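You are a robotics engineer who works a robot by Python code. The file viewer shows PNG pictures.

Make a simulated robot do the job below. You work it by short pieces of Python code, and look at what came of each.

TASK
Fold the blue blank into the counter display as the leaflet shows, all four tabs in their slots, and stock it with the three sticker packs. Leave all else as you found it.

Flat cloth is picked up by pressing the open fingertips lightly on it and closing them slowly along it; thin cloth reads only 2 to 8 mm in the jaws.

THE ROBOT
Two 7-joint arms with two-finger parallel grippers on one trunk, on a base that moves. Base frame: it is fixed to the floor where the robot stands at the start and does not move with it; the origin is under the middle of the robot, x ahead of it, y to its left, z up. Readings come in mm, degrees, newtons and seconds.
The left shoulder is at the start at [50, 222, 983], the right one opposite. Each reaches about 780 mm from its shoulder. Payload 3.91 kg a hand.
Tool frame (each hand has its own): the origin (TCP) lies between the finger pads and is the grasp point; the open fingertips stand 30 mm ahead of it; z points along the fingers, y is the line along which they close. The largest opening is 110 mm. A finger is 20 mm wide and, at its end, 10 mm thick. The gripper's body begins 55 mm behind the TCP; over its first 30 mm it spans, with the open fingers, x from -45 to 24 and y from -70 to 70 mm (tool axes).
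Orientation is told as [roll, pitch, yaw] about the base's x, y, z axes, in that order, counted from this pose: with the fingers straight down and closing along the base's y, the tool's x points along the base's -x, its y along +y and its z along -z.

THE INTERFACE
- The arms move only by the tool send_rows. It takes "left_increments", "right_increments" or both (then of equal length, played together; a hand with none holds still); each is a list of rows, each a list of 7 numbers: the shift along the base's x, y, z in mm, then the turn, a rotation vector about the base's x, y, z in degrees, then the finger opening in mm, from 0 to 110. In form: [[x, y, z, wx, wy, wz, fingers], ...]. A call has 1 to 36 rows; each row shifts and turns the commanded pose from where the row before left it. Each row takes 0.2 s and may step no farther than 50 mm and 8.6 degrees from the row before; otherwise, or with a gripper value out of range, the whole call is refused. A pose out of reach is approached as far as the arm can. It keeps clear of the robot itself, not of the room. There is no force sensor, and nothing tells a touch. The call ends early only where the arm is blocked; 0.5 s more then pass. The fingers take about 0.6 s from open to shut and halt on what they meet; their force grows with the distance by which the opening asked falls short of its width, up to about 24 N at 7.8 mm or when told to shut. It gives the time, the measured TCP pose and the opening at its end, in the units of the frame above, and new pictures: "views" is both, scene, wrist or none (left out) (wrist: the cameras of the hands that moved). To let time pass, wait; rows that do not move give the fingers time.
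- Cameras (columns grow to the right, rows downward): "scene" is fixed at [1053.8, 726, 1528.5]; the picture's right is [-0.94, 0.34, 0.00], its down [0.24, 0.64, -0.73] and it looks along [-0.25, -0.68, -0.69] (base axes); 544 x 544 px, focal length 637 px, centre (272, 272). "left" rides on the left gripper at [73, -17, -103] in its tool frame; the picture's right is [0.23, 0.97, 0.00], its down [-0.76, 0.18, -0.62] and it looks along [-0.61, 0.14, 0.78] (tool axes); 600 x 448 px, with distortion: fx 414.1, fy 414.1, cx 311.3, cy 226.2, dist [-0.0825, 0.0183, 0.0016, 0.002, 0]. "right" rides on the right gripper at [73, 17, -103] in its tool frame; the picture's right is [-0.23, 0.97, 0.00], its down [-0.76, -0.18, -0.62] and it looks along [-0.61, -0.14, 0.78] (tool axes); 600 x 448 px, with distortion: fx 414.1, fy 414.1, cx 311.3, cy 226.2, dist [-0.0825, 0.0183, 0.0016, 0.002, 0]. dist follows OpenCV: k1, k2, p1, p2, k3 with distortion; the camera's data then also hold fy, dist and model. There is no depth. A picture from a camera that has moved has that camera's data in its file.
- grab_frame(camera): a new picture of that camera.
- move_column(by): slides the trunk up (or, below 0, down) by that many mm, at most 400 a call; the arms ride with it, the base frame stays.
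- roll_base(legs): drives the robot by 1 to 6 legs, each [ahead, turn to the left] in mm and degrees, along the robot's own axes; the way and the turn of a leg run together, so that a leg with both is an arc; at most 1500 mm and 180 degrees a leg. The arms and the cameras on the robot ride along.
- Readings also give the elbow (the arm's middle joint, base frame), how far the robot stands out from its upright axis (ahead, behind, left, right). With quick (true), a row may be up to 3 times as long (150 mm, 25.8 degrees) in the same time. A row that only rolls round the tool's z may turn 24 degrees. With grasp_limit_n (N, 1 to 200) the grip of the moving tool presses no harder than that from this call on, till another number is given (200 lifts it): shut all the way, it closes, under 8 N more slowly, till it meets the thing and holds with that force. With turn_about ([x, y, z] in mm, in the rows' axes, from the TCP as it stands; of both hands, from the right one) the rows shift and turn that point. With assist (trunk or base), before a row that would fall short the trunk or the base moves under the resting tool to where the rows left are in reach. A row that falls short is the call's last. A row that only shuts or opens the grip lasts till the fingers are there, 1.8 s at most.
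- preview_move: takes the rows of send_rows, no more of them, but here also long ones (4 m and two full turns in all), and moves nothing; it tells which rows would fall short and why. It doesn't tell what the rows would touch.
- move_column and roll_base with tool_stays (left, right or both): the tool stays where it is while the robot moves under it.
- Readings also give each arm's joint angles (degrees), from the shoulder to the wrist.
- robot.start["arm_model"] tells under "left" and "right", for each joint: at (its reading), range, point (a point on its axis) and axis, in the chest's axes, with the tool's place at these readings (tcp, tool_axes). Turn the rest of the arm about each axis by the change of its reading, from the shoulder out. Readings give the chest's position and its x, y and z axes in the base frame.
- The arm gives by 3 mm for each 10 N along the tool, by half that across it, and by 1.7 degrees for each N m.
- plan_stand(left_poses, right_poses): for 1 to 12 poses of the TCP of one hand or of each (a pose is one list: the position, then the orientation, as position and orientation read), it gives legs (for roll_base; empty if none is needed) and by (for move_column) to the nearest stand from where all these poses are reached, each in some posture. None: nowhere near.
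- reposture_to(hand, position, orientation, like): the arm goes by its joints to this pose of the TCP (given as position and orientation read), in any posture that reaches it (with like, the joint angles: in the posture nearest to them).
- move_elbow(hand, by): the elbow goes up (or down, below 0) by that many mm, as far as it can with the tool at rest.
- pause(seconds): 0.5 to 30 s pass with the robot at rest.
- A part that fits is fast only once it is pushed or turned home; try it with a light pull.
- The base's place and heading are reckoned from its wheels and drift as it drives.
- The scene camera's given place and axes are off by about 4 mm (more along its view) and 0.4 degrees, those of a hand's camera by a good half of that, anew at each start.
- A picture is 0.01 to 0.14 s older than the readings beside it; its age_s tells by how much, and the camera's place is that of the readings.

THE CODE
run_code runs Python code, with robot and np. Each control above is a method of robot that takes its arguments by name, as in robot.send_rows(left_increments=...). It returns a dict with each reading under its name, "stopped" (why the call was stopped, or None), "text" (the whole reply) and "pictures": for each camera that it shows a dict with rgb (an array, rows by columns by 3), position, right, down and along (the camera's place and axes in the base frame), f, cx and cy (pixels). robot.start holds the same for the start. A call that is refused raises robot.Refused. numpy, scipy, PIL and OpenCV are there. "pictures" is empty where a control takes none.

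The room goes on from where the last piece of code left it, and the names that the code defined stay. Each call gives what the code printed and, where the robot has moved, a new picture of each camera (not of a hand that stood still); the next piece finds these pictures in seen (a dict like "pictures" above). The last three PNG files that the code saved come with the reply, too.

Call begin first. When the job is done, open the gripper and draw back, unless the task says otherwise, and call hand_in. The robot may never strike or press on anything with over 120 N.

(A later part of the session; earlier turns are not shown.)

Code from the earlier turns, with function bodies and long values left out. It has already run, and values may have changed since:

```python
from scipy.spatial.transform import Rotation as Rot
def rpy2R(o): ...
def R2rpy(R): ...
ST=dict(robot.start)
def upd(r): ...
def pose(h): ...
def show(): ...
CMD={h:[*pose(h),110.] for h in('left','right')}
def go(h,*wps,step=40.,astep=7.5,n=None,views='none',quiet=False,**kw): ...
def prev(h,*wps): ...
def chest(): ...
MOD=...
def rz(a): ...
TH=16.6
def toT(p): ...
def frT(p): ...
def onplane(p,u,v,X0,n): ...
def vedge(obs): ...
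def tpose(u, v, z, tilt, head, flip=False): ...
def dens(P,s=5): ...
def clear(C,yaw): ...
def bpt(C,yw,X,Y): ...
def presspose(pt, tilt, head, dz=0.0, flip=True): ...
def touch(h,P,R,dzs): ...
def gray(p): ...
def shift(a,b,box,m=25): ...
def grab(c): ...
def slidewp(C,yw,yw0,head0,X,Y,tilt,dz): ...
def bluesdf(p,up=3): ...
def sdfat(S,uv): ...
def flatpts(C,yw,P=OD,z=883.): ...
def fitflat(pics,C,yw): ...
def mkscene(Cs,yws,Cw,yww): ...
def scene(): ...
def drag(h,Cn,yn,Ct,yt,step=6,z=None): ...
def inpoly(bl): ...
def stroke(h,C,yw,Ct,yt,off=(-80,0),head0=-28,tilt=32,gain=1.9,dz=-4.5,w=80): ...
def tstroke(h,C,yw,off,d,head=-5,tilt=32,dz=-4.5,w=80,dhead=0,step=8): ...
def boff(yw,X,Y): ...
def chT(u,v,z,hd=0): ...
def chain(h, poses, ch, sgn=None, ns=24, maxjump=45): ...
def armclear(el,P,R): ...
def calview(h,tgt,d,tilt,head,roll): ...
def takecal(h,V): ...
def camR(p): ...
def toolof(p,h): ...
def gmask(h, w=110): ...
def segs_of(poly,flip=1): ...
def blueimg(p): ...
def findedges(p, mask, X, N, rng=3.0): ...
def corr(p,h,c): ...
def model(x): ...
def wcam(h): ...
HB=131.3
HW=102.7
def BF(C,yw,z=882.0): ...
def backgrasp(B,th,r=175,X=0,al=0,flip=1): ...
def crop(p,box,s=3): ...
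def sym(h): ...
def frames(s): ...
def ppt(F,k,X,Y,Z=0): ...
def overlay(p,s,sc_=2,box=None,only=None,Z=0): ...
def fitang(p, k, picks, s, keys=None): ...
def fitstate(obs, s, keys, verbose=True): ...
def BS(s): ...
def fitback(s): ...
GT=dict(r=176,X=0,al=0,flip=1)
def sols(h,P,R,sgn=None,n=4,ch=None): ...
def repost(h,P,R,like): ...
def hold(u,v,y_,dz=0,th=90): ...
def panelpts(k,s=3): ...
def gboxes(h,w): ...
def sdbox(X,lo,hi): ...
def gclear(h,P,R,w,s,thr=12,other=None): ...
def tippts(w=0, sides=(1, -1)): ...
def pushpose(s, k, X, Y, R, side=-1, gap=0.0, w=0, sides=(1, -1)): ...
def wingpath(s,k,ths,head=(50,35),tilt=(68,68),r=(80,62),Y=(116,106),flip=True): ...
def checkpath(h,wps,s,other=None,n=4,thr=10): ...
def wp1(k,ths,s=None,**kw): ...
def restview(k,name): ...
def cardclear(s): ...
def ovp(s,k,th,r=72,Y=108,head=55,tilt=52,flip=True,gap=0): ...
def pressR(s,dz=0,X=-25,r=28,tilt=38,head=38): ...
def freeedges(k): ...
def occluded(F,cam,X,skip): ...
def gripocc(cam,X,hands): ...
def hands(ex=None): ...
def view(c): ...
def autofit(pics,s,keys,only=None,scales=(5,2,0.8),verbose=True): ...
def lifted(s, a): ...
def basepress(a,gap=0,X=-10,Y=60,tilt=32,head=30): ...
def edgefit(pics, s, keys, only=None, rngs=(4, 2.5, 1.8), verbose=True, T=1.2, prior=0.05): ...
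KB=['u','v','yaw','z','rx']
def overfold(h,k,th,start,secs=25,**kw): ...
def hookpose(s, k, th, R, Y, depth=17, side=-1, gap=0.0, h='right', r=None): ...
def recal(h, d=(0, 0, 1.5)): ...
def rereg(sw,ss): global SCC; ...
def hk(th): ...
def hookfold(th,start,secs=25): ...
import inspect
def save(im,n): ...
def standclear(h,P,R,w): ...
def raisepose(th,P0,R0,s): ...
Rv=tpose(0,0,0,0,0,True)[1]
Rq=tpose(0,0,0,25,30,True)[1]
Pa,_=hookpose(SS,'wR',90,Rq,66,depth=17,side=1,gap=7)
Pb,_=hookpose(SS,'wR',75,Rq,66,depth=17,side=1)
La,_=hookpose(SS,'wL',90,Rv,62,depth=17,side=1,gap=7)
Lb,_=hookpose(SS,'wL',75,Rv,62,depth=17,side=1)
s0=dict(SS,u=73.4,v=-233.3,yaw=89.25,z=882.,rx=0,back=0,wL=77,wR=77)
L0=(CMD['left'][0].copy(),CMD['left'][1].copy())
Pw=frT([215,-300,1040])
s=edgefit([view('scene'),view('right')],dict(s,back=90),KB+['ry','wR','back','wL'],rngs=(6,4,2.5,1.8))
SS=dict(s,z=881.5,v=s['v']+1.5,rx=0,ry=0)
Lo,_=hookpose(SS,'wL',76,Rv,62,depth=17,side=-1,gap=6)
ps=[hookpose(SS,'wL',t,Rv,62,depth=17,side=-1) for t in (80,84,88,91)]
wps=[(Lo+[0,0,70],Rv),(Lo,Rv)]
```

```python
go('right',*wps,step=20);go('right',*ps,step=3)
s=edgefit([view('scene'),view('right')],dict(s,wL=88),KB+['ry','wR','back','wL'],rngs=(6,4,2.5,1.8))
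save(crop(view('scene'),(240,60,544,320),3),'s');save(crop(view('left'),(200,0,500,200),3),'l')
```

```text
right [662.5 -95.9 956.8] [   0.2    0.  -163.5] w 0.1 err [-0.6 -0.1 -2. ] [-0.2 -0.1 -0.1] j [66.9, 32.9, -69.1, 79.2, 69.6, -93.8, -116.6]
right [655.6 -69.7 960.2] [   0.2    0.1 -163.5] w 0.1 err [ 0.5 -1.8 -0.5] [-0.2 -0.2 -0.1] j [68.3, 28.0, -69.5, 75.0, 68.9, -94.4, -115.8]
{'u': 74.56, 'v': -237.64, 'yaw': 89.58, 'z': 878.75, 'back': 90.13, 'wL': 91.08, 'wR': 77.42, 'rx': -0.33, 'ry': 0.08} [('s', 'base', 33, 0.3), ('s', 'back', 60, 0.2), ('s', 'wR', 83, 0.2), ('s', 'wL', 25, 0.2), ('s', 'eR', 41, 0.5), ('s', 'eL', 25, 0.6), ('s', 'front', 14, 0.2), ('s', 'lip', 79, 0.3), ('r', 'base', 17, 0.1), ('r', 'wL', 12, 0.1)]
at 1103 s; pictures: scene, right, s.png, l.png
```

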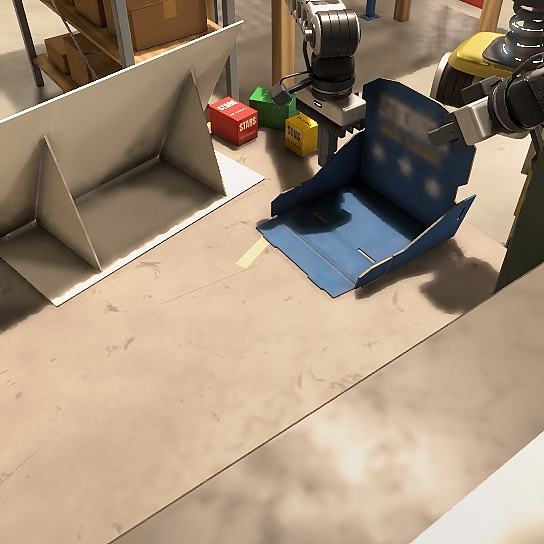

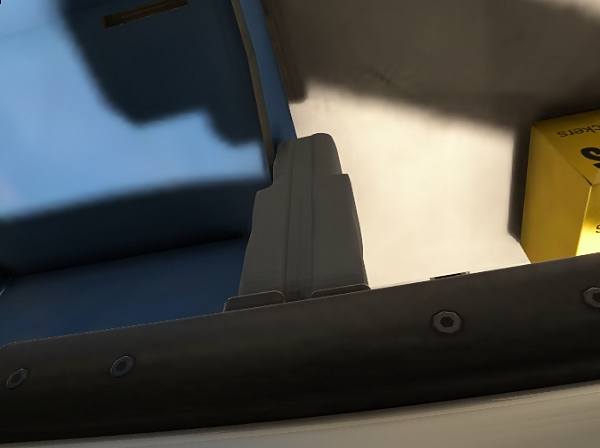

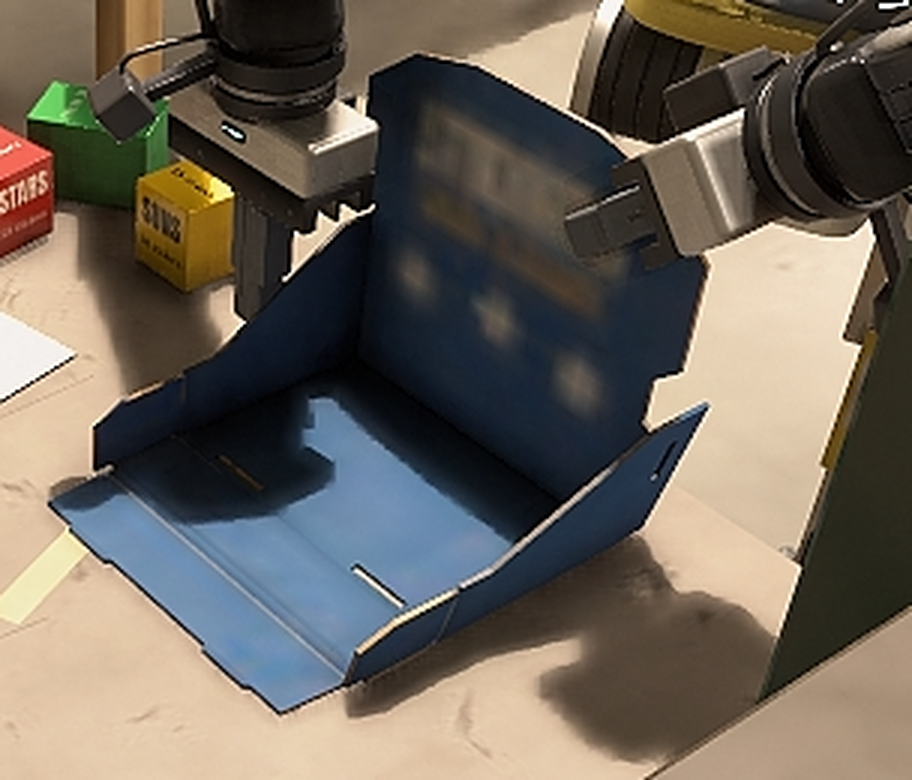

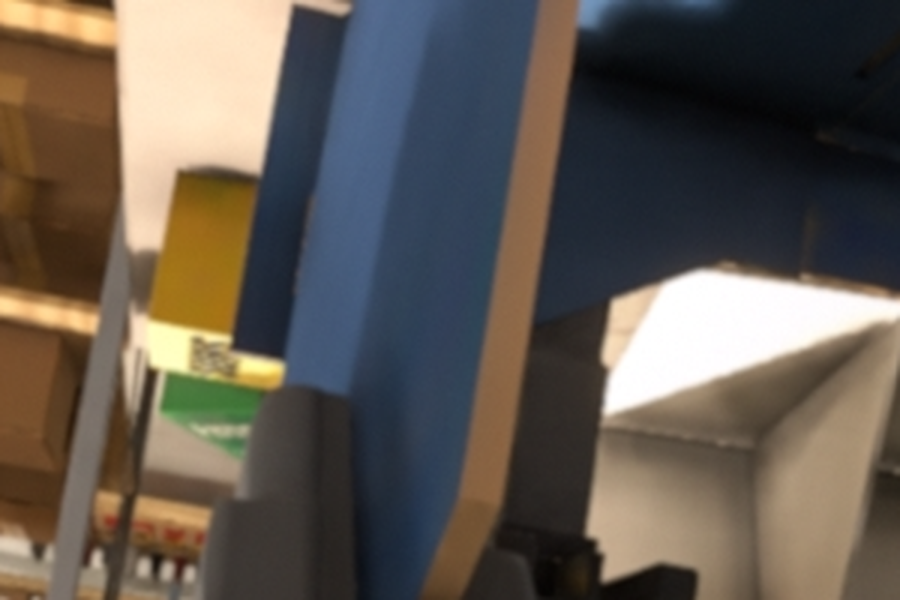

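```python
go('right',(Lo,Rv),step=8,quiet=True);go('right',(Lo+[0,0,70],Rv),step=25)
s=edgefit([view('scene'),view('right')],dict(s,wL=89),KB+['ry','wR','back','wL'],rngs=(6,4,2.5,1.8))
SS=dict(s,z=881.5,v=-235.8,rx=0,ry=0)
for dv in (0,-45):
  S2=dict(SS,v=SS['v']+dv);Lf=(CMD['left'][0]+rz(TH)@[0,dv,0],CMD['left'][1],3)
  for Y in (18,45):
    for tilt,head in((15,60),(25,60),(25,80),(35,60),(35,80)):
      for roll in(180,135,225):
        R=tpose(0,0,0,tilt,head)[1]@rz(roll)
        P,_=hookpose(S2,'wR',76,R,Y,depth=17,side=-1,gap=5)
        w={k:d for k,d in gclear('right',P,R,0,dict(S2,wR=76),10,('left',*Lf)).items() if not(k.endswith('wR') or k.endswith('eR')) or k[:3] not in('tip','fin')}
        so=sols('right',P,R,-1,n=1)
        if not w and so: print(dv,Y,tilt,head,roll,toT(P).round(),so)
```

```text
right [ 661.3  -96.1 1029.4] [   0.     0.  -163.4] w 0.1 err [-1.8 -0.3  0.6] [ 0.  0. -0.] j [73.0, 33.3, -65.4, 81.9, 73.4, -102.4, -115.0]
{'u': 74.62, 'v': -236.72, 'yaw': 89.35, 'z': 879.79, 'back': 90.41, 'wL': 88.42, 'wR': 77.97, 'rx': -0.19, 'ry': 0.32} [('s', 'base', 41, 0.4), ('s', 'back', 77, 0.2), ('s', 'wR', 84, 0.3), ('s', 'wL', 51, 0.2), ('s', 'eR', 41, 0.6), ('s', 'eL', 35, 0.5), ('s', 'front', 14, 0.1), ('s', 'lip', 80, 0.1), ('r', 'base', 3, 0.4), ('r', 'wL', 23, 0.3)]
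at 1105 s; pictures: scene, right
```

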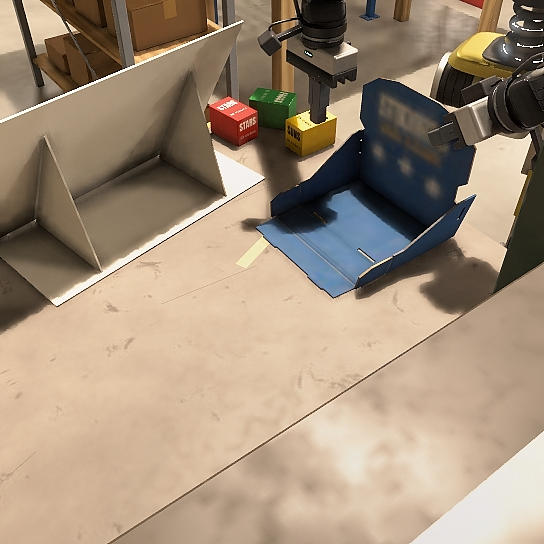

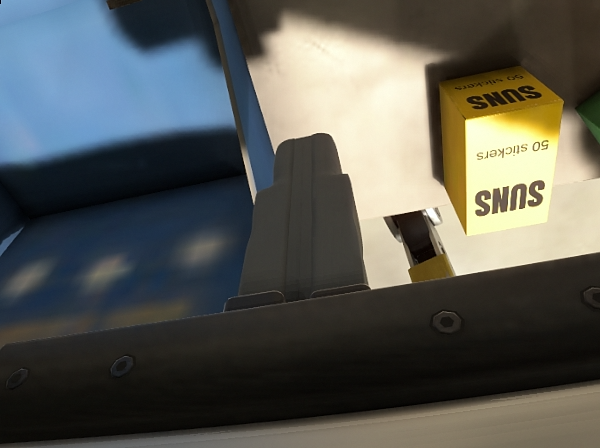

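```python
print(GT, chest()[0], toT(chest()[0]))
for u,v,yw in((74,-236,89.4),(90,-250,135),(110,-270,180),(130,-255,225),(140,-235,270),(125,-235,270)):
    P,R=hold(u,v,yw);print(yw,toT(P).round(),sols('left',P,R,-1,n=1),cardclear(dict(SS,u=u,v=v,yaw=yw)))
for h in('left','right'):
    c,C=chest();print(h,toT(c+C@MOD[h]['pt'][1]).round(),MOD[h]['rg'].tolist(),np.linalg.norm(MOD[h]['pt'][5]-MOD[h]['tcp']),MOD[h]['dtab'].max())
```

```text
{'r': 176, 'X': 0, 'al': 0, 'flip': 1} [ 137.8 -263.5 1229.3] [-420.4 -388.8 1229.3]
89.4 [  63. -236. 1058.] [([95, 1, -94, 62, 96, -89, -51], 24, [-172.0, -69.0, 1252.0])] [164, 83, 97]
135 [  83. -257. 1058.] [([89, -6, -84, 51, 86, -94, -9], 17, [-162.0, -105.0, 1228.0])] [75, 102, 113]
180 [ 110. -281. 1058.] [([92, -18, -89, 29, 91, -92, 27], 5, [-156.0, -169.0, 1239.0])] [99, 134, 152]
225 [ 137. -262. 1058.] [] [118, 144, 88]
270 [ 151. -235. 1058.] [] [165, 83, 93]
270 [ 136. -235. 1058.] [] [165, 88, 91]
left [-454. -164. 1229.] [[-66.0, 170.0], [-23.0, 147.0], [-147.0, 147.0], [2.0, 144.0], [-164.0, 164.0], [-115.0, 115.0], [-172.0, 172.0]] 190.00002631578766 586.9389211591449
right [-293. -578. 1229.] [[-66.0, 170.0], [-23.0, 147.0], [-147.0, 147.0], [2.0, 144.0], [-164.0, 164.0], [-115.0, 115.0], [-172.0, 172.0]] 190.0 587.0104175899656
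at 1105 s; pictures: none, as the robot has not moved
```

```python
def holdR(u,v,y_,dz=0,th=90,fl=1,X=0,al=0,r=176):
    P,R=backgrasp(BF((u,v),y_),th,r=r,X=X,al=al,flip=fl);return P+[0,0,dz],R
for fl in(1,-1):
  for u,v,yw in((74,-236,89.4),(90,-270,135),(110,-310,180),(125,-290,225),(138,-270,270)):
    P,R=holdR(u,v,yw,fl=fl);print(fl,yw,toT(P).round(),[a for a in sols('right',P,R,-1,n=6) if a[0][4]>0][:1],cardclear(dict(SS,u=u,v=v,yaw=yw)),standclear('right',P,R,40))
print([ (k,v) for k,v in ST.items() if 'stand' in k or 'out' in k])
show()
```

```text
1 89.4 [  63. -236. 1058.] [([118, 3, -133, 73, 133, -65, 161], 11, [-41.0, -482.0, 1356.0])] [164, 83, 97] 209
1 135 [  83. -277. 1058.] [([103, 19, -106, 78, 105, -81, 122], 34, [-2.0, -551.0, 1288.0])] [95, 82, 94] 180
1 180 [ 110. -321. 1058.] [([102, 26, -106, 78, 103, -82, 71], 33, [-0.0, -585.0, 1283.0])] [139, 94, 112] 99
1 225 [ 132. -297. 1058.] [([105, 18, -114, 67, 111, -79, 20], 33, [-5.0, -547.0, 1297.0])] [149, 129, 53] 121
1 270 [ 149. -270. 1058.] [([102, 11, -112, 55, 111, -81, -29], 34, [-8.0, -510.0, 1284.0])] [200, 50, 58] 115
-1 89.4 [  63. -236. 1058.] [([102, 12, -106, 73, 106, -81, -10], 34, [-8.0, -513.0, 1288.0])] [164, 83, 97] 193
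-1 135 [  83. -277. 1058.] [([103, 19, -106, 78, 105, -81, -58], 34, [-2.0, -550.0, 1288.0])] [95, 82, 94] 121
-1 180 [ 110. -321. 1058.] [([102, 26, -106, 79, 103, -82, -109], 33, [-0.0, -585.0, 1283.0])] [139, 94, 112] 110
-1 225 [ 132. -297. 1058.] [([88, 21, -83, 67, 86, -95, -158], 14, [4.0, -555.0, 1223.0])] [149, 129, 53] 112
-1 270 [ 149. -270. 1058.] [([106, 9, -122, 55, 120, -77, 149], 23, [-14.0, -503.0, 1302.0])] [200, 50, 58] 159
[('stands out', [627.0, 293.0, 360.0, 443.0]), ("right joints allow a turn about the tool's z of", [290.0, -50.0]), ("left joints allow a turn about the tool's z of", [270.0, -100.0]), ('left hand out of reach, approached as far as the arm can', 'row 5 (row 5: joint 7 at its end (1 is at the shoulder); short by 4.0 mm and 1.0 degrees)'), ('right hand out of reach, approached as far as the arm can', 'row 2 (row 2: joint 4 at its end (1 is at the shoulder); short by 10.0 mm and 1.0 degrees)')]
left [540.6, 81.0, 1054.4] [0.5, -47.9, -74.4] w 2.6 j [99.7, 15.4, -124.8, 54.8, -11.2, 69.8, 81.1] el [229.3, 169.1, 1268.3]
right [661.3, -96.1, 1029.4] [0.0, 0.0, -163.4] w 0.1 j [73.0, 33.3, -65.4, 81.9, 73.4, -102.4, -115.0] el [600.3, -374.1, 1163.8]
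t 1104.9 base [139.1, -261.0, 38.0] chest [137.8, -263.5, 1229.3] stop None
at 1105 s; pictures: none, as the robot has not moved
```

```python
go('left',(None,None,6),(None,None,10),(None,None,16),(None,None,24),(None,None,34),(None,None,34))
s=edgefit([view('scene')],dict(SS,back=89),KB+['wR','back','wL'],rngs=(6,4,2.5,1.8))
P,R=CMD['left'][:2]
go('left',(P-R[:,2]*85,None),step=15)
s=edgefit([view('scene')],s,KB+['wR','back','wL'],rngs=(6,4,2.5,1.8));print(toT(CMD['left'][0]))
Rl=tpose(0,0,0,45,-35,True)[1]
for T in([-70,-120,1000],[15,-153,925],[62,-200,925],[0,-240,945],[-19,-158,925],[25,-207,925]):
    print(T,sols('left',frT(T),Rl,n=2))
```

```text
left [ 541.    81.4 1053.1] [  0.2 -48.  -74.2] w 34.4 err [ 0.7  0.7 -0.8] [-0.2 -0.2  0.1] j [99.6, 15.2, -124.8, 54.5, -11.2, 69.9, 81.2]
{'u': 71.85, 'v': -238.48, 'yaw': 88.7, 'z': 876.97, 'back': 88.92, 'wL': 87.35, 'wR': 77.14, 'rx': 0.34, 'ry': 0} [('s', 'base', 38, 0.3), ('s', 'back', 94, 0.4), ('s', 'wR', 84, 0.2), ('s', 'wL', 53, 0.3), ('s', 'eR', 41, 0.6), ('s', 'eL', 32, 0.4), ('s', 'front', 14, 0.3), ('s', 'lip', 81, 0.2)]
left [ 523.3  142.4 1111.3] [  0.2 -48.  -74.2] w 34.4 err [0.2 1.1 0.2] [-0.2 -0.2  0.1] j [103.0, 18.0, -123.7, 45.2, -11.5, 83.5, 80.7]
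{'u': 71.78, 'v': -238.57, 'yaw': 88.71, 'z': 876.76, 'back': 88.87, 'wL': 87.23, 'wR': 77.07, 'rx': 0.3, 'ry': 0} [('s', 'base', 40, 0.3), ('s', 'back', 119, 0.3), ('s', 'wR', 82, 0.2), ('s', 'wL', 54, 0.3), ('s', 'eR', 41, 0.5), ('s', 'eL', 32, 0.3), ('s', 'front', 14, 0.4), ('s', 'lip', 81, 0.2)]
[  64.4 -111.  1111.1]
[-70, -120, 1000] [([65, 62, -81, 123, -112, 40, 7], 21, [-413.0, 125.0, 1165.0]), ([83, 62, -102, 123, -112, 32, 13], 21, [-401.0, 129.0, 1206.0])]
[15, -153, 925] [([60, 42, -84, 100, -117, 35, 5], 44, [-330.0, 83.0, 1116.0]), ([71, 42, -97, 100, -117, 29, 11], 44, [-315.0, 88.0, 1149.0])]
[62, -200, 925] [([72, 30, -98, 90, -117, 30, 15], 47, [-263.0, 50.0, 1144.0]), ([64, 30, -86, 90, -119, 36, 9], 45, [-276.0, 46.0, 1113.0])]
[0, -240, 945] [([80, 32, -107, 108, 42, -33, -135], 36, [-265.0, 61.0, 1176.0]), ([88, 29, -118, 108, 37, -28, -122], 29, [-250.0, 53.0, 1211.0])]
[-19, -158, 925] [([60, 47, -87, 108, -124, 35, 12], 36, [-350.0, 94.0, 1122.0]), ([72, 46, -101, 108, -126, 28, 21], 36, [-333.0, 99.0, 1157.0])]
[25, -207, 925] [([65, 34, -90, 100, -127, 36, 19], 37, [-292.0, 62.0, 1119.0]), ([74, 34, -102, 100, -128, 30, 28], 36, [-277.0, 64.0, 1153.0])]
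at 1108 s; pictures: scene, left
```

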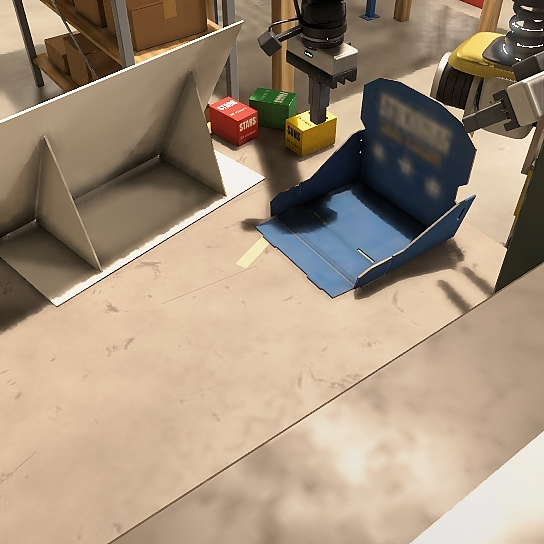

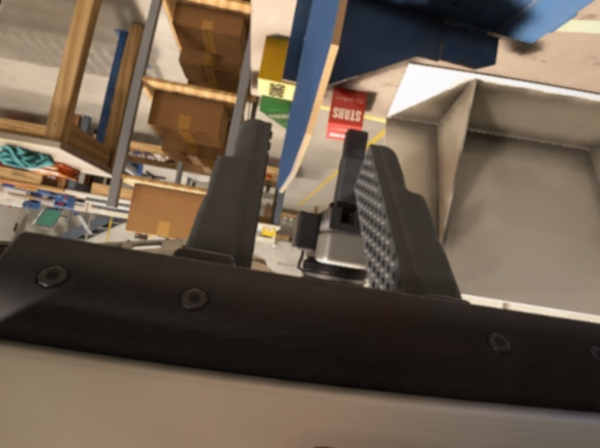

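```python
go('left',(frT([-100,-100,1090]),None,0),step=30)
Pl=frT([-110,-110,1040]);so=sols('left',Pl,Rl,1,n=3);print(so)
repost('left',Pl,Rl,so[0][0])
SS=edgefit([view('scene'),view('left'),view('right')],dict(s,z=881,v=-236),KB+['wR','back','wL'],rngs=(6,4,2.5,1.8))
Pg,Rg=backgrasp(BS(dict(SS,z=882,rx=0,v=SS['v']+(882-SS['z'])*0.5)),SS['back'],**GT);print(toT(Pg))
go('right',(CMD['right'][0]+[0,0,100],None),(frT([63,-300,1150]),None),step=30)
rv=Rot.from_matrix(CMD['right'][1].T@Rg).as_rotvec(degrees=True);print(rv,ST["right joints allow a turn about the tool's z of"])
```

```text
left [ 360.8  105.4 1089.7] [  0.5 -47.8 -74.2] w 0.0 err [-1.6  0.6 -0.3] [ 0.1 -0.3  0.3] j [114.3, 52.6, -125.6, 99.4, -26.6, 64.5, 88.5]
[([63, 71, -73, 132, -106, 44, 5], 12, [-457.0, 131.0, 1183.0]), ([92, 72, -105, 132, -105, 35, 9], 12, [-449.0, 135.0, 1228.0]), ([114, 67, -131, 132, -105, 26, 14], 12, [-437.0, 131.0, 1271.0])]
None [60.1, 70.8, -71.5, 131.8, -107.2, 44.1, 4.8] [ 0.9  0.3 -0.1]
{'u': 74.85, 'v': -236.41, 'yaw': 89.03, 'z': 879.46, 'back': 89.69, 'wL': 88.24, 'wR': 77.45, 'rx': -0.16, 'ry': 0} [('s', 'base', 40, 0.4), ('s', 'back', 103, 0.2), ('s', 'wR', 83, 0.3), ('s', 'wL', 53, 0.3), ('s', 'eR', 41, 0.5), ('s', 'eL', 35, 0.5), ('s', 'front', 14, 0.2), ('s', 'lip', 83, 0.2), ('r', 'base', 3, 0.2), ('r', 'wL', 23, 0.3)]
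[  63.4 -234.9 1058. ]
right [ 573.9  -40.3 1147.6] [   0.1    0.2 -163.4] w 0.1 err [-1.8  0.  -2.4] [-0.  -0.2 -0. ] j [97.4, 23.9, -80.5, 83.3, 95.3, -103.3, -98.2]
[ -0.2   0.2 -89. ] [270.0, -70.0]
at 1114 s; pictures: scene, right, left
```

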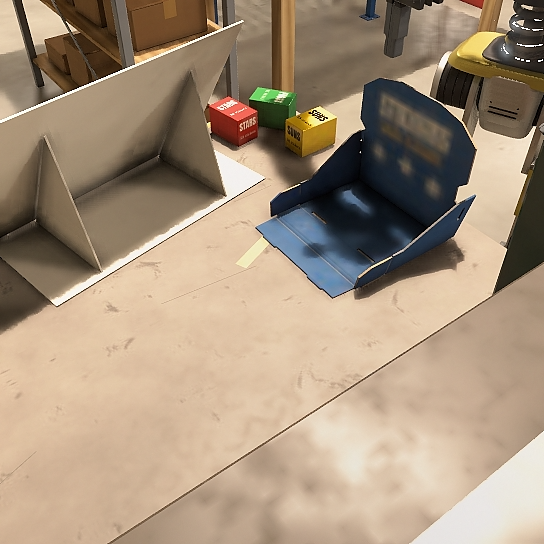

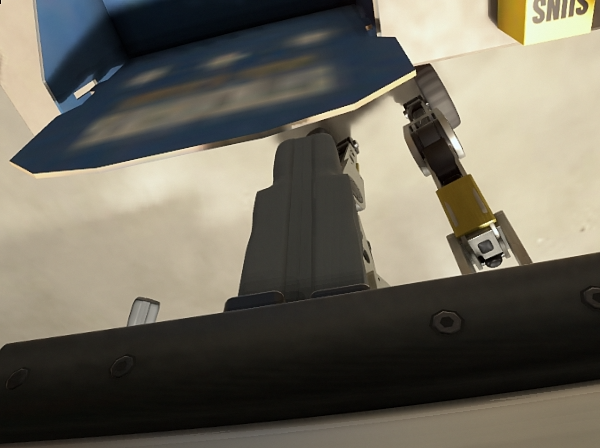

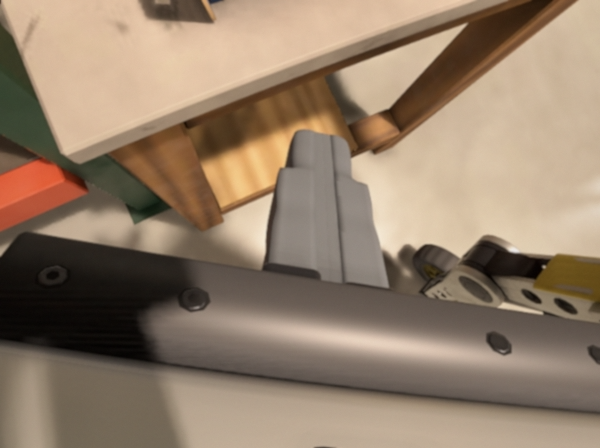

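```python
SS=edgefit([view('scene'),view('right')],SS,KB+['wR','back','wL'],rngs=(4,2.5,1.8))
F=frames(SS);print(toT(ppt(F,'back',0,HB+176)),toT(ppt(F,'back',60,HB+200)),toT(ppt(F,'back',-60,HB+200)))
Pg,Rg=backgrasp(BS(SS),SS['back'],**GT);Pg[2]=1058
go('right',(Pg+[0,0,78],None,36),step=30)
upd(robot.move_elbow(hand='right',by=45));show()
R0=CMD['right'][1]
wps=[(None,R0@rz(a)) for a in(60,120,180,230)]+[(None,Rg),(Pg,Rg)]
prev('right',*wps)
```

```text
{'u': 73.47, 'v': -236.4, 'yaw': 88.87, 'z': 878.78, 'back': 89.23, 'wL': 86.88, 'wR': 77.69, 'rx': 0.12, 'ry': 0} [('s', 'base', 51, 0.4), ('s', 'back', 114, 0.5), ('s', 'wR', 84, 0.3), ('s', 'wL', 43, 0.2), ('s', 'eR', 41, 0.5), ('s', 'eL', 27, 0.8), ('s', 'front', 14, 0.1), ('s', 'lip', 80, 0.2), ('r', 'back', 124, 0.4), ('r', 'wR', 37, 0.1)]
[  60.9 -236.2 1054.7] [  61.8 -176.2 1078.7] [  59.5 -296.1 1078.7]
right [ 554.6   20.7 1134.6] [   0.2    0.  -163.5] w 35.9 err [-0.9  0.4 -1.4] [-0.2 -0.1 -0.1] j [96.3, 11.7, -81.3, 70.2, 92.6, -101.6, -99.6]
left [356.2, 92.6, 1040.4] [0.0, 44.9, 161.9] w 0.0 j [60.3, 70.9, -70.6, 132.0, -106.4, 44.9, 5.0] el [-44.9, 221.4, 1180.9]
right [554.6, 20.4, 1134.8] [0.1, 0.1, -163.5] w 35.9 j [106.8, 11.9, -98.4, 70.4, 107.0, -91.2, -101.3] el [565.7, -267.2, 1314.0]
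t 1115.8 base [139.1, -261.0, 38.0] chest [136.1, -263.7, 1231.7] stop None
every row is in reach
at 1116 s; pictures: scene, right
```

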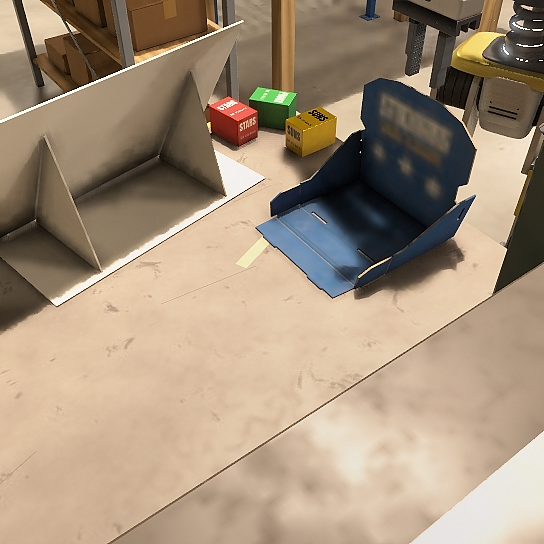

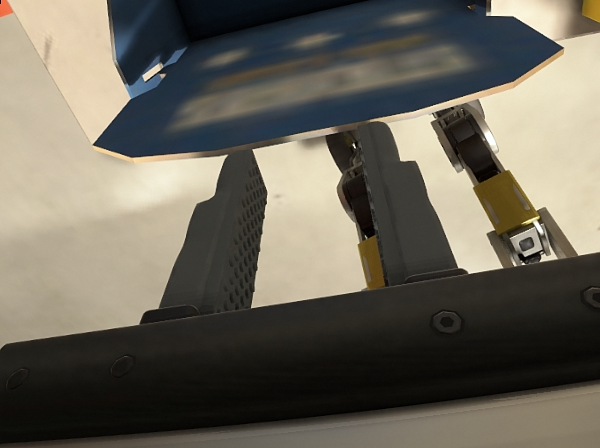

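```python
Pg,Rg=holdR(73.0,-235.8,88.9);print(toT(Pg))
wps=[(None,R0@rz(a)) for a in(60,120,180,230)]+[(None,Rg)]
go('right',*wps)
go('right',(Pg+[0,0,55],Rg),(Pg,Rg),step=15)
save(view('right')['rgb'],'pre')
go('right',(None,None,24),(None,None,14),(None,None,8),(None,None,0),(None,None,0),(None,None,0))
SS=edgefit([view('scene'),view('right')],SS,KB+['wR','back','wL'],rngs=(4,2.5,1.8))
```

```text
[  62.5 -235.6 1058. ]
right [ 554.2   20.  1134.1] [ -0.2   0.  -74.6] w 35.9 err [-1.3 -0.3 -1.9] [  -0.3   -0.  -163.5] j [123.3, 5.0, -127.4, 70.5, 134.3, -74.9, 160.4]
right [ 559.7   20.3 1057.1] [ -0.2   0.  -74.5] w 35.9 err [ 2.9 -1.  -0.9] [  -0.3   -0.  -163.4] j [115.5, 4.6, -129.7, 72.5, 128.9, -66.8, 162.6]
right [ 559.6   20.3 1057.2] [  0.2   0.  -74.4] w 2.5 err [ 2.8 -1.  -0.8] [   0.3    0.  -163.3] j [115.7, 4.6, -129.8, 72.7, 128.8, -66.6, 162.8]
{'u': 74.51, 'v': -236.87, 'yaw': 89.03, 'z': 880.07, 'back': 89.76, 'wL': 87.13, 'wR': 77.12, 'rx': 0.14, 'ry': 0} [('s', 'base', 49, 0.2), ('s', 'back', 79, 0.4), ('s', 'wR', 83, 0.2), ('s', 'wL', 44, 0.8), ('s', 'eR', 41, 0.5), ('s', 'eL', 28, 0.9), ('s', 'front', 15, 0.4), ('s', 'lip', 82, 0.2), ('r', 'base', 25, 0.8), ('r', 'back', 7, 0.1), ('r', 'wL', 30, 0.4), ('r', 'eL', 20, 0.2), ('r', 'front', 1, 0.1), ('r', 'strip', 1, 0.3), ('r', 'lip', 4, 0.5)]
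at 1128 s; pictures: scene, right, pre.png
```

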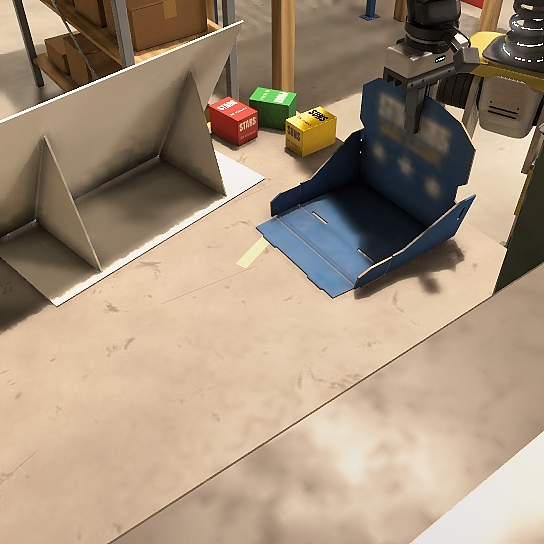

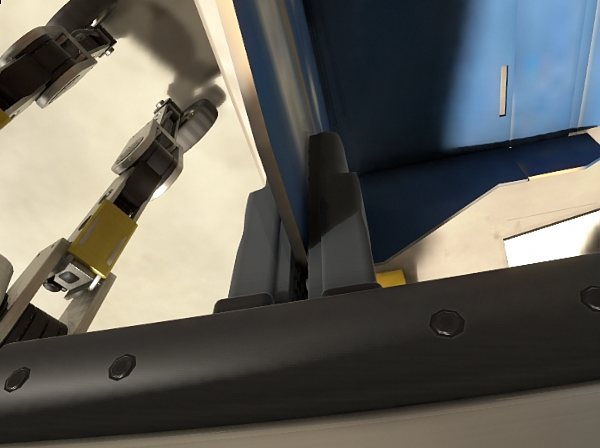

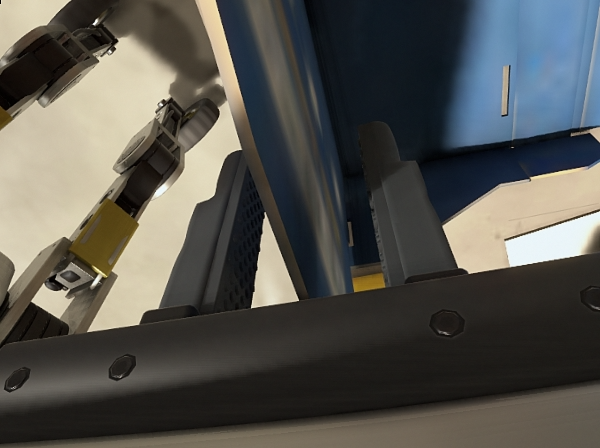

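```python
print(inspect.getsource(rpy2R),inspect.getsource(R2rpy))
R0=np.diag([-1.,1,-1])
for h in('left','right'):
    p,R=pose(h);print(h,p-CMD[h][0],Rot.from_matrix(R@CMD[h][1].T).as_rotvec(degrees=True))
import dis,types
used=set()
for n,f in list(globals().items()):
    if isinstance(f,types.FunctionType):
        def names(c):
            o={i.argval for i in dis.get_instructions(c) if i.opname=='LOAD_GLOBAL'}
            for k in c.co_consts:
                if isinstance(k,types.CodeType): o|=names(k)
            return o
        used|={q for q in names(f.__code__) if q in globals() and not callable(globals()[q]) and not isinstance(globals()[q],types.ModuleType)}
print(sorted(used))
```

```text
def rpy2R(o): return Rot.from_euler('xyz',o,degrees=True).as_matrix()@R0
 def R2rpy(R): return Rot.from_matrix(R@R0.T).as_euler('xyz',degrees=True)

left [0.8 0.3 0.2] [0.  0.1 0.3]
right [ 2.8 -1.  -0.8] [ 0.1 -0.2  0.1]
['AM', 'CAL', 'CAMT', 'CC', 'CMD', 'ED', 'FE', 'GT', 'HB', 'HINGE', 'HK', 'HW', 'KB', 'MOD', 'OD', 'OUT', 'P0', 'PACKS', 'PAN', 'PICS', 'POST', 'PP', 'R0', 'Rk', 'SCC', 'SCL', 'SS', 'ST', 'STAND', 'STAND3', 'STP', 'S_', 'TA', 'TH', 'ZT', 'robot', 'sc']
at 1128 s; pictures: none, as the robot has not moved
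```

```python
def turnpath(a,b,dz=1.0,n=None):
    n=n or max(2,int(max(abs(b[2]-a[2])/4,np.hypot(b[0]-a[0],b[1]-a[1])/8)))
    T=[np.array(a,float)+(np.array(b,float)-a)*f for f in np.arange(1,n+1)/n]
    print('min clear',np.min([cardclear(dict(SS,u=t[0],v=t[1],yaw=t[2])) for t in T],0))
    return [holdR(*t,dz=dz) for t in T]
HP=(122,-305,180)
wps=turnpath((73,-235.8,88.9),HP);prev('right',*wps[2::3])
go('right',(CMD['right'][0]+[0,0,1],None),quiet=True);go('right',*wps,step=12);go('right',holdR(*HP),step=3)
SS=edgefit([view('scene'),view('right'),view('left')],dict(SS,u=HP[0],v=HP[1],yaw=HP[2],z=880.5),KB+['ry','wR','back','wL'],rngs=(6,4,2.5,1.8))
```

```text
min clear [93 76 84]
every row is in reach
right [ 639.1  -38.4 1057.2] [ 0.   0.  16.7] w 2.5 err [ 2.4 -0.1 -1.8] [-0.  -0.   0.1] j [109.0, 21.3, -118.9, 73.6, 113.9, -75.3, 66.0]
right [ 638.2  -39.9 1056.5] [ 0.2 -0.1 16.6] w 2.5 err [ 1.5 -1.6 -1.5] [ 0.2 -0.   0. ] j [109.0, 21.6, -118.9, 74.1, 113.7, -75.0, 66.1]
{'u': 124.06, 'v': -305.17, 'yaw': 179.83, 'z': 880.03, 'back': 89.97, 'wL': 87.01, 'wR': 76.32, 'rx': -0.14, 'ry': -0.19} [('s', 'base', 43, 0.6), ('s', 'back', 95, 0.3), ('s', 'wR', 68, 0.9), ('s', 'wL', 89, 0.3), ('s', 'eR', 33, 1.1), ('s', 'eL', 26, 0.6), ('s', 'front', 14, 0.3), ('s', 'lip', 82, 0.3), ('r', 'base', 26, 0.6), ('r', 'back', 7, 0.1), ('r', 'wL', 30, 0.2), ('r', 'eL', 24, 1.1), ('r', 'front', 1, 1.0), ('r', 'strip', 1, 0.6), ('r', 'lip', 4, 0.1), ('l', 'base', 1, 0.8), ('l', 'wR', 4, 0.2), ('l', 'eR', 37, 0.4), ('l', 'front', 14, 0.7), ('l', 'lip', 6, 1.1)]
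at 1134 s; pictures: scene, right
```

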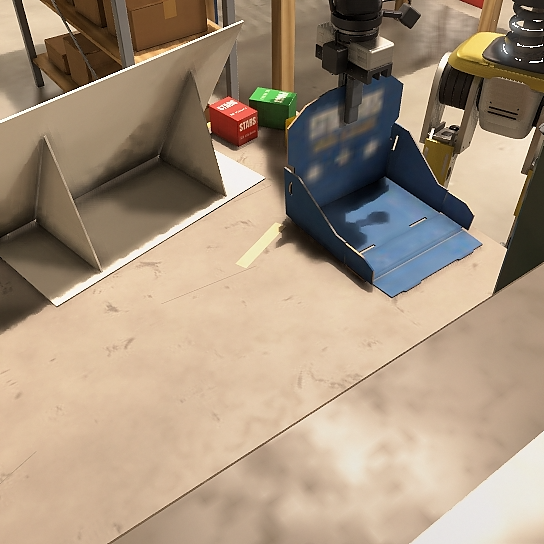

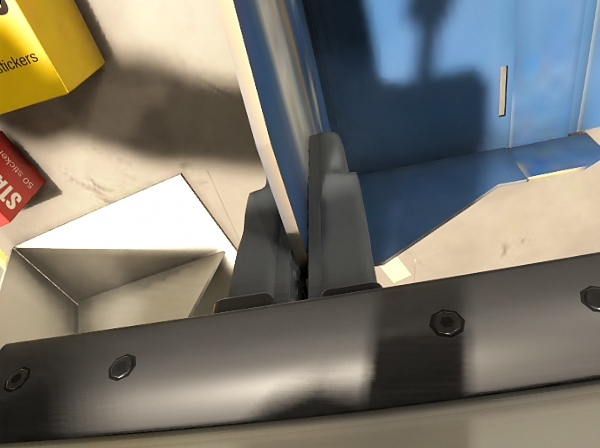

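```python
SS=dict(SS,z=881.5,rx=0,ry=0)
Rw=tpose(0,0,0,52,-30,True)[1]
oth=lambda:('right',*CMD['right'][:2],3)
pw=[pushpose(dict(SS,wR=t),'wR',HW+50,85,Rw,gap=g) for t,g in((76,20),(76,3),(82,0),(87,0),(91,0))]
for P,R in pw: print(toT(P).round(1),sols('left',P,R,1,n=1),gclear('left',P,R,0,dict(SS,wR=90),10,oth()))
def earpose(s,k,th,R,d=42,r=24,gap=0):
    sg=1 if k=='eR' else -1
    return pushpose(dict(s,**{k:th}),k,sg*(HW+r),3-d,R,gap=gap)
for th,hd in((0,-35),(30,-40),(60,-50),(90,-60),(112,-65)):
    R=tpose(0,0,0,40,hd,True)[1];P,R=earpose(dict(SS,wR=90),'eR',th,R)
    print(th,toT(P).round(1),sols('left',P,R,1,n=1),gclear('left',P,R,0,dict(SS,wR=90,eR=th),10,oth()))
```

```text
[ -39.7 -260.6  935.1] [([14, 20, -44, 118, -155, 61, 2], 9, [-407.0, -51.0, 959.0])] {}
[ -23.2 -260.7  939.3] [([23, 23, -51, 115, -153, 57, 9], 11, [-378.0, -23.0, 979.0])] {}
[ -15.3 -260.7  941.6] [([24, 22, -51, 114, -152, 58, 9], 12, [-372.0, -25.0, 980.0])] {'tip+:wR': 9.9, 'tip-:wR': 5.1}
[ -11.  -260.8  942.5] [([25, 22, -51, 113, -152, 58, 8], 12, [-368.0, -27.0, 980.0])] {'tip+:wR': 5.6, 'tip-:wR': 0.9}
[  -7.5 -260.9  943. ] [([32, 26, -59, 112, -151, 54, 17], 13, [-350.0, 0.0, 1004.0])] {'tip+:wR': 2.2, 'tip-:wR': -1.8}
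0 [  -4.9 -136.6  921.8] [([60, 45, -83, 103, -116, 41, 3], 41, [-341.0, 90.0, 1121.0])] {'tip+:eR': 3.5, 'tip-:eR': -0.8}
30 [  19.6 -135.5  921.8] [([60, 41, -80, 94, -106, 42, -11], 50, [-324.0, 79.0, 1116.0])] {'tip+:eR': 0.1, 'tip+:front': 9.7, 'tip-:eR': -1.2, 'tip-:front': 9.7, 'tip-:strip': 9.7, 'tip-:lip': 9.8}
60 [  43.  -142.9  921.8] [([61, 35, -78, 83, -92, 47, -33], 58, [-299.0, 61.0, 1111.0])] {'tip+:eR': -1.4, 'tip+:front': 9.7, 'tip-:eR': 0.3, 'tip-:front': 9.7}
90 [  57.  -159.9  921.8] [([63, 29, -77, 74, -84, 53, -48], 52, [-273.0, 41.0, 1110.0])] {'tip+:eR': -1.1, 'tip+:front': 9.7, 'tip-:eR': 3.1, 'tip-:front': 9.7}
112 [  58.5 -175.3  921.9] [([63, 26, -77, 71, -82, 55, -54], 49, [-262.0, 30.0, 1110.0])] {'tip+:base': 9.9, 'tip+:eR': -1.0, 'tip+:front': 10.0, 'tip-:base': 9.8, 'tip-:eR': 5.3, 'tip-:front': 9.8, 'fin+:eR': 7.3}
at 1134 s; pictures: none, as the robot has not moved
```

```python
Rw=tpose(0,0,0,38,-40,True)[1]
pw=[pushpose(dict(SS,wR=t),'wR',HW+46,58,Rw,gap=g) for t,g in((76,20),(76,3),(82,0),(87,0),(91,0))]
for P,R in pw: print(toT(P).round(1),sols('left',P,R,1,n=1),gclear('left',P,R,0,dict(SS,wR=90),10,oth()))
prev('left',*pw)
go('left',pw[0],step=25);go('left',pw[1],step=8)
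s=edgefit([view('scene'),view('right'),view('left')],SS,KB+['ry','wR','back','wL'],rngs=(4,2.5,1.8))
go('left',*pw[2:],step=2.5)
s=edgefit([view('scene'),view('right'),view('left')],dict(s,wR=89),KB+['ry','wR','back','wL'],rngs=(6,4,2.5,1.8))
save(crop(view('scene'),(240,60,544,320),3),'s')
```

```text
[ -34.4 -232.1  937.1] [([71, 36, -97, 112, -127, 44, 26], 32, [-290.0, 71.0, 1147.0])] {}
[ -18.  -232.2  941.2] [([71, 34, -95, 109, -124, 44, 22], 35, [-283.0, 66.0, 1147.0])] {}
[ -10.4 -232.3  943.4] [([71, 34, -95, 107, -122, 44, 21], 37, [-279.0, 63.0, 1147.0])] {'tip-:wR': 4.3}
[  -6.5 -232.3  944.3] [([72, 33, -94, 106, -122, 44, 20], 38, [-277.0, 61.0, 1147.0])] {'tip+:wR': 6.7, 'tip-:wR': 0.4}
[  -3.3 -232.3  944.7] [([72, 33, -94, 106, -121, 44, 20], 38, [-276.0, 60.0, 1146.0])] {'tip+:wR': 3.6, 'tip-:wR': -1.7}
every row is in reach
left [463.3  -1.9 936.9] [  0.1  38.3 156.8] w 0.0 err [ 0.4  1.2 -0.2] [-0.2 -0.2  0.1] j [56.1, 35.8, -79.7, 111.6, -128.3, 53.1, 15.2]
left [478.6   2.5 940.6] [  0.1  38.2 156.8] w 0.0 err [-0.2  0.9 -0.6] [-0.2 -0.2  0.1] j [57.3, 33.8, -79.3, 108.2, -126.1, 53.0, 13.3]
{'u': 124.32, 'v': -306.85, 'yaw': 180.31, 'z': 880.11, 'back': 90.23, 'wL': 86.92, 'wR': 76.29, 'rx': 0.16, 'ry': 0.07} [('s', 'base', 42, 0.9), ('s', 'back', 90, 0.3), ('s', 'wR', 65, 0.5), ('s', 'wL', 86, 0.4), ('s', 'eR', 32, 0.7), ('s', 'eL', 25, 0.5), ('s', 'front', 16, 0.2), ('s', 'lip', 83, 0.2), ('r', 'base', 26, 1.0), ('r', 'back', 7, 0.1), ('r', 'wL', 30, 0.1), ('r', 'eL', 20, 0.3), ('r', 'strip', 1, 1.4), ('r', 'lip', 4, 1.4), ('l', 'base', 27, 0.8), ('l', 'back', 12, 0.3), ('l', 'front', 1, 3.0)]
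left [492.8   7.4 942.9] [  0.2  38.1 156.7] w 0.0 err [-0.1  1.8 -1.8] [-0.2 -0.  -0. ] j [58.5, 32.0, -78.8, 105.1, -123.9, 53.2, 11.4]
{'u': 125.94, 'v': -307.89, 'yaw': 180.15, 'z': 879.87, 'back': 90.26, 'wL': 86.75, 'wR': 88.87, 'rx': 0.18, 'ry': 0.62} [('s', 'base', 41, 1.0), ('s', 'back', 96, 0.4), ('s', 'wR', 41, 0.3), ('s', 'wL', 80, 0.4), ('s', 'eR', 27, 0.2), ('s', 'eL', 27, 0.5), ('s', 'front', 13, 0.2), ('s', 'lip', 84, 0.1), ('r', 'base', 25, 0.8), ('r', 'back', 7, 0.1), ('r', 'wL', 30, 0.1), ('r', 'eL', 20, 0.2), ('r', 'strip', 1, 1.6), ('r', 'lip', 4, 1.4), ('l', 'base', 26, 0.6), ('l', 'back', 3, 1.0), ('l', 'front', 10, 0.4)]
at 1139 s; pictures: scene, left, s.png
```

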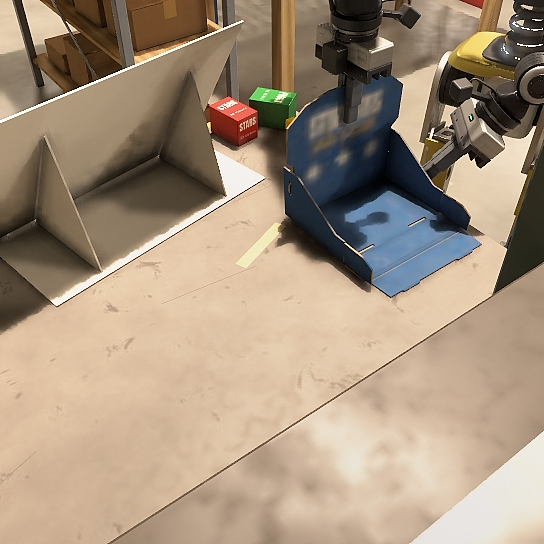

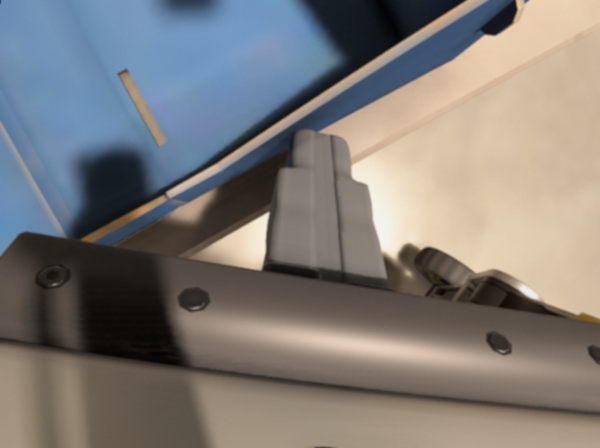

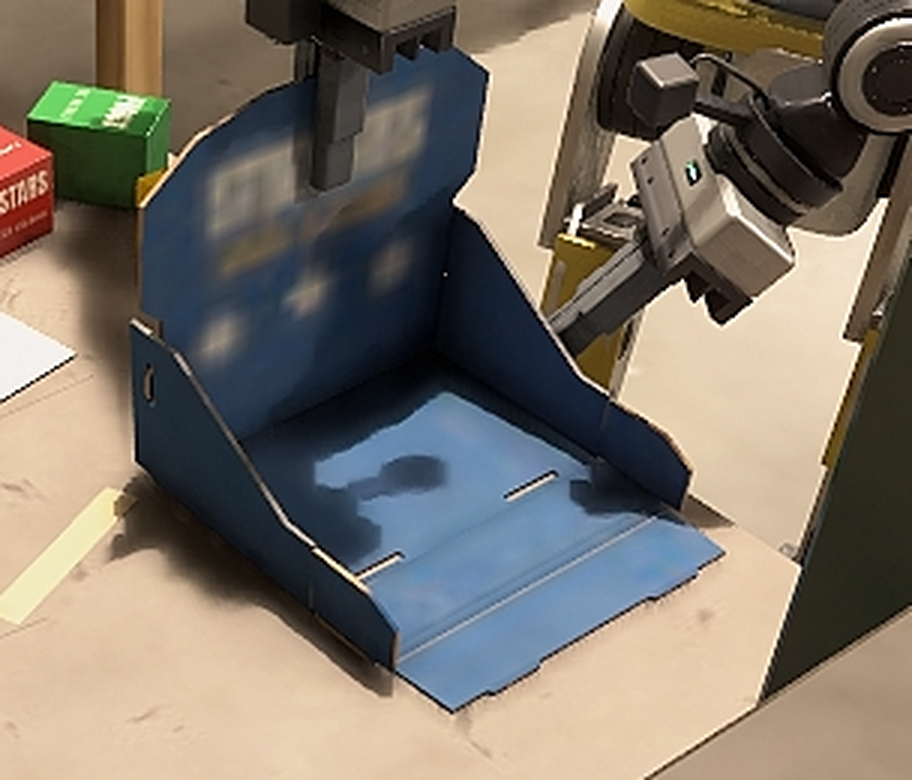

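```python
SS=dict(s,z=881.3,rx=0,ry=0,wR=89)
def earpath(s,k,ths,h0,h1,tilt=40,**kw):
    return [earpose(s,k,t,tpose(0,0,0,tilt,h0+(h1-h0)*np.clip(t/112,0,1.1),True)[1],**kw) for t in ths]
E0=earpath(SS,'eR',[-5],-35,-65,gap=14)[0]
go('left',pw[0],step=8,quiet=True);go('left',(E0[0]+[0,0,15],E0[1]),E0,step=25)
go('left',*earpath(SS,'eR',np.arange(0,109,6),-35,-65),step=5)
s=edgefit([view('scene'),view('right'),view('left')],dict(SS,eR=106),KB+['ry','wR','back','wL','eR'],rngs=(6,4,2.5,1.8))
save(overlay(view('scene'),s,3,(240,60,544,320)),'s');save(overlay(view('left'),s,2),'l')
```

```text
left [448.2  87.2 921.2] [  0.   40.  161.7] w 0.0 err [-0.9  0.4 -0.1] [ 0.  -0.   0.1] j [54.9, 46.1, -78.3, 106.5, -120.1, 43.6, 4.9]
left [536.3  79.9 922.5] [  0.3  39.9 133. ] w 0.0 err [-0.5  2.   0.1] [-0.1  0.2  0.1] j [61.8, 25.3, -74.9, 71.2, -83.9, 56.2, -52.2]
{'u': 123.34, 'v': -306.67, 'yaw': 179.79, 'z': 880.25, 'back': 90.17, 'wL': 87.07, 'wR': 90.32, 'rx': -0.01, 'ry': -0.36, 'eR': 96.4} [('s', 'base', 29, 0.7), ('s', 'back', 100, 0.3), ('s', 'wR', 37, 0.3), ('s', 'wL', 90, 0.3), ('s', 'eR', 2, 0.1), ('s', 'eL', 27, 0.6), ('s', 'front', 21, 0.3), ('s', 'lip', 74, 0.2), ('r', 'base', 26, 0.6), ('r', 'back', 7, 0.1), ('r', 'wL', 30, 0.1), ('r', 'eL', 24, 0.6), ('r', 'strip', 1, 0.9), ('r', 'lip', 4, 0.5), ('l', 'base', 1, 2.2), ('l', 'wR', 21, 0.5)]
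at 1147 s; pictures: scene, left, s.png, l.png
```

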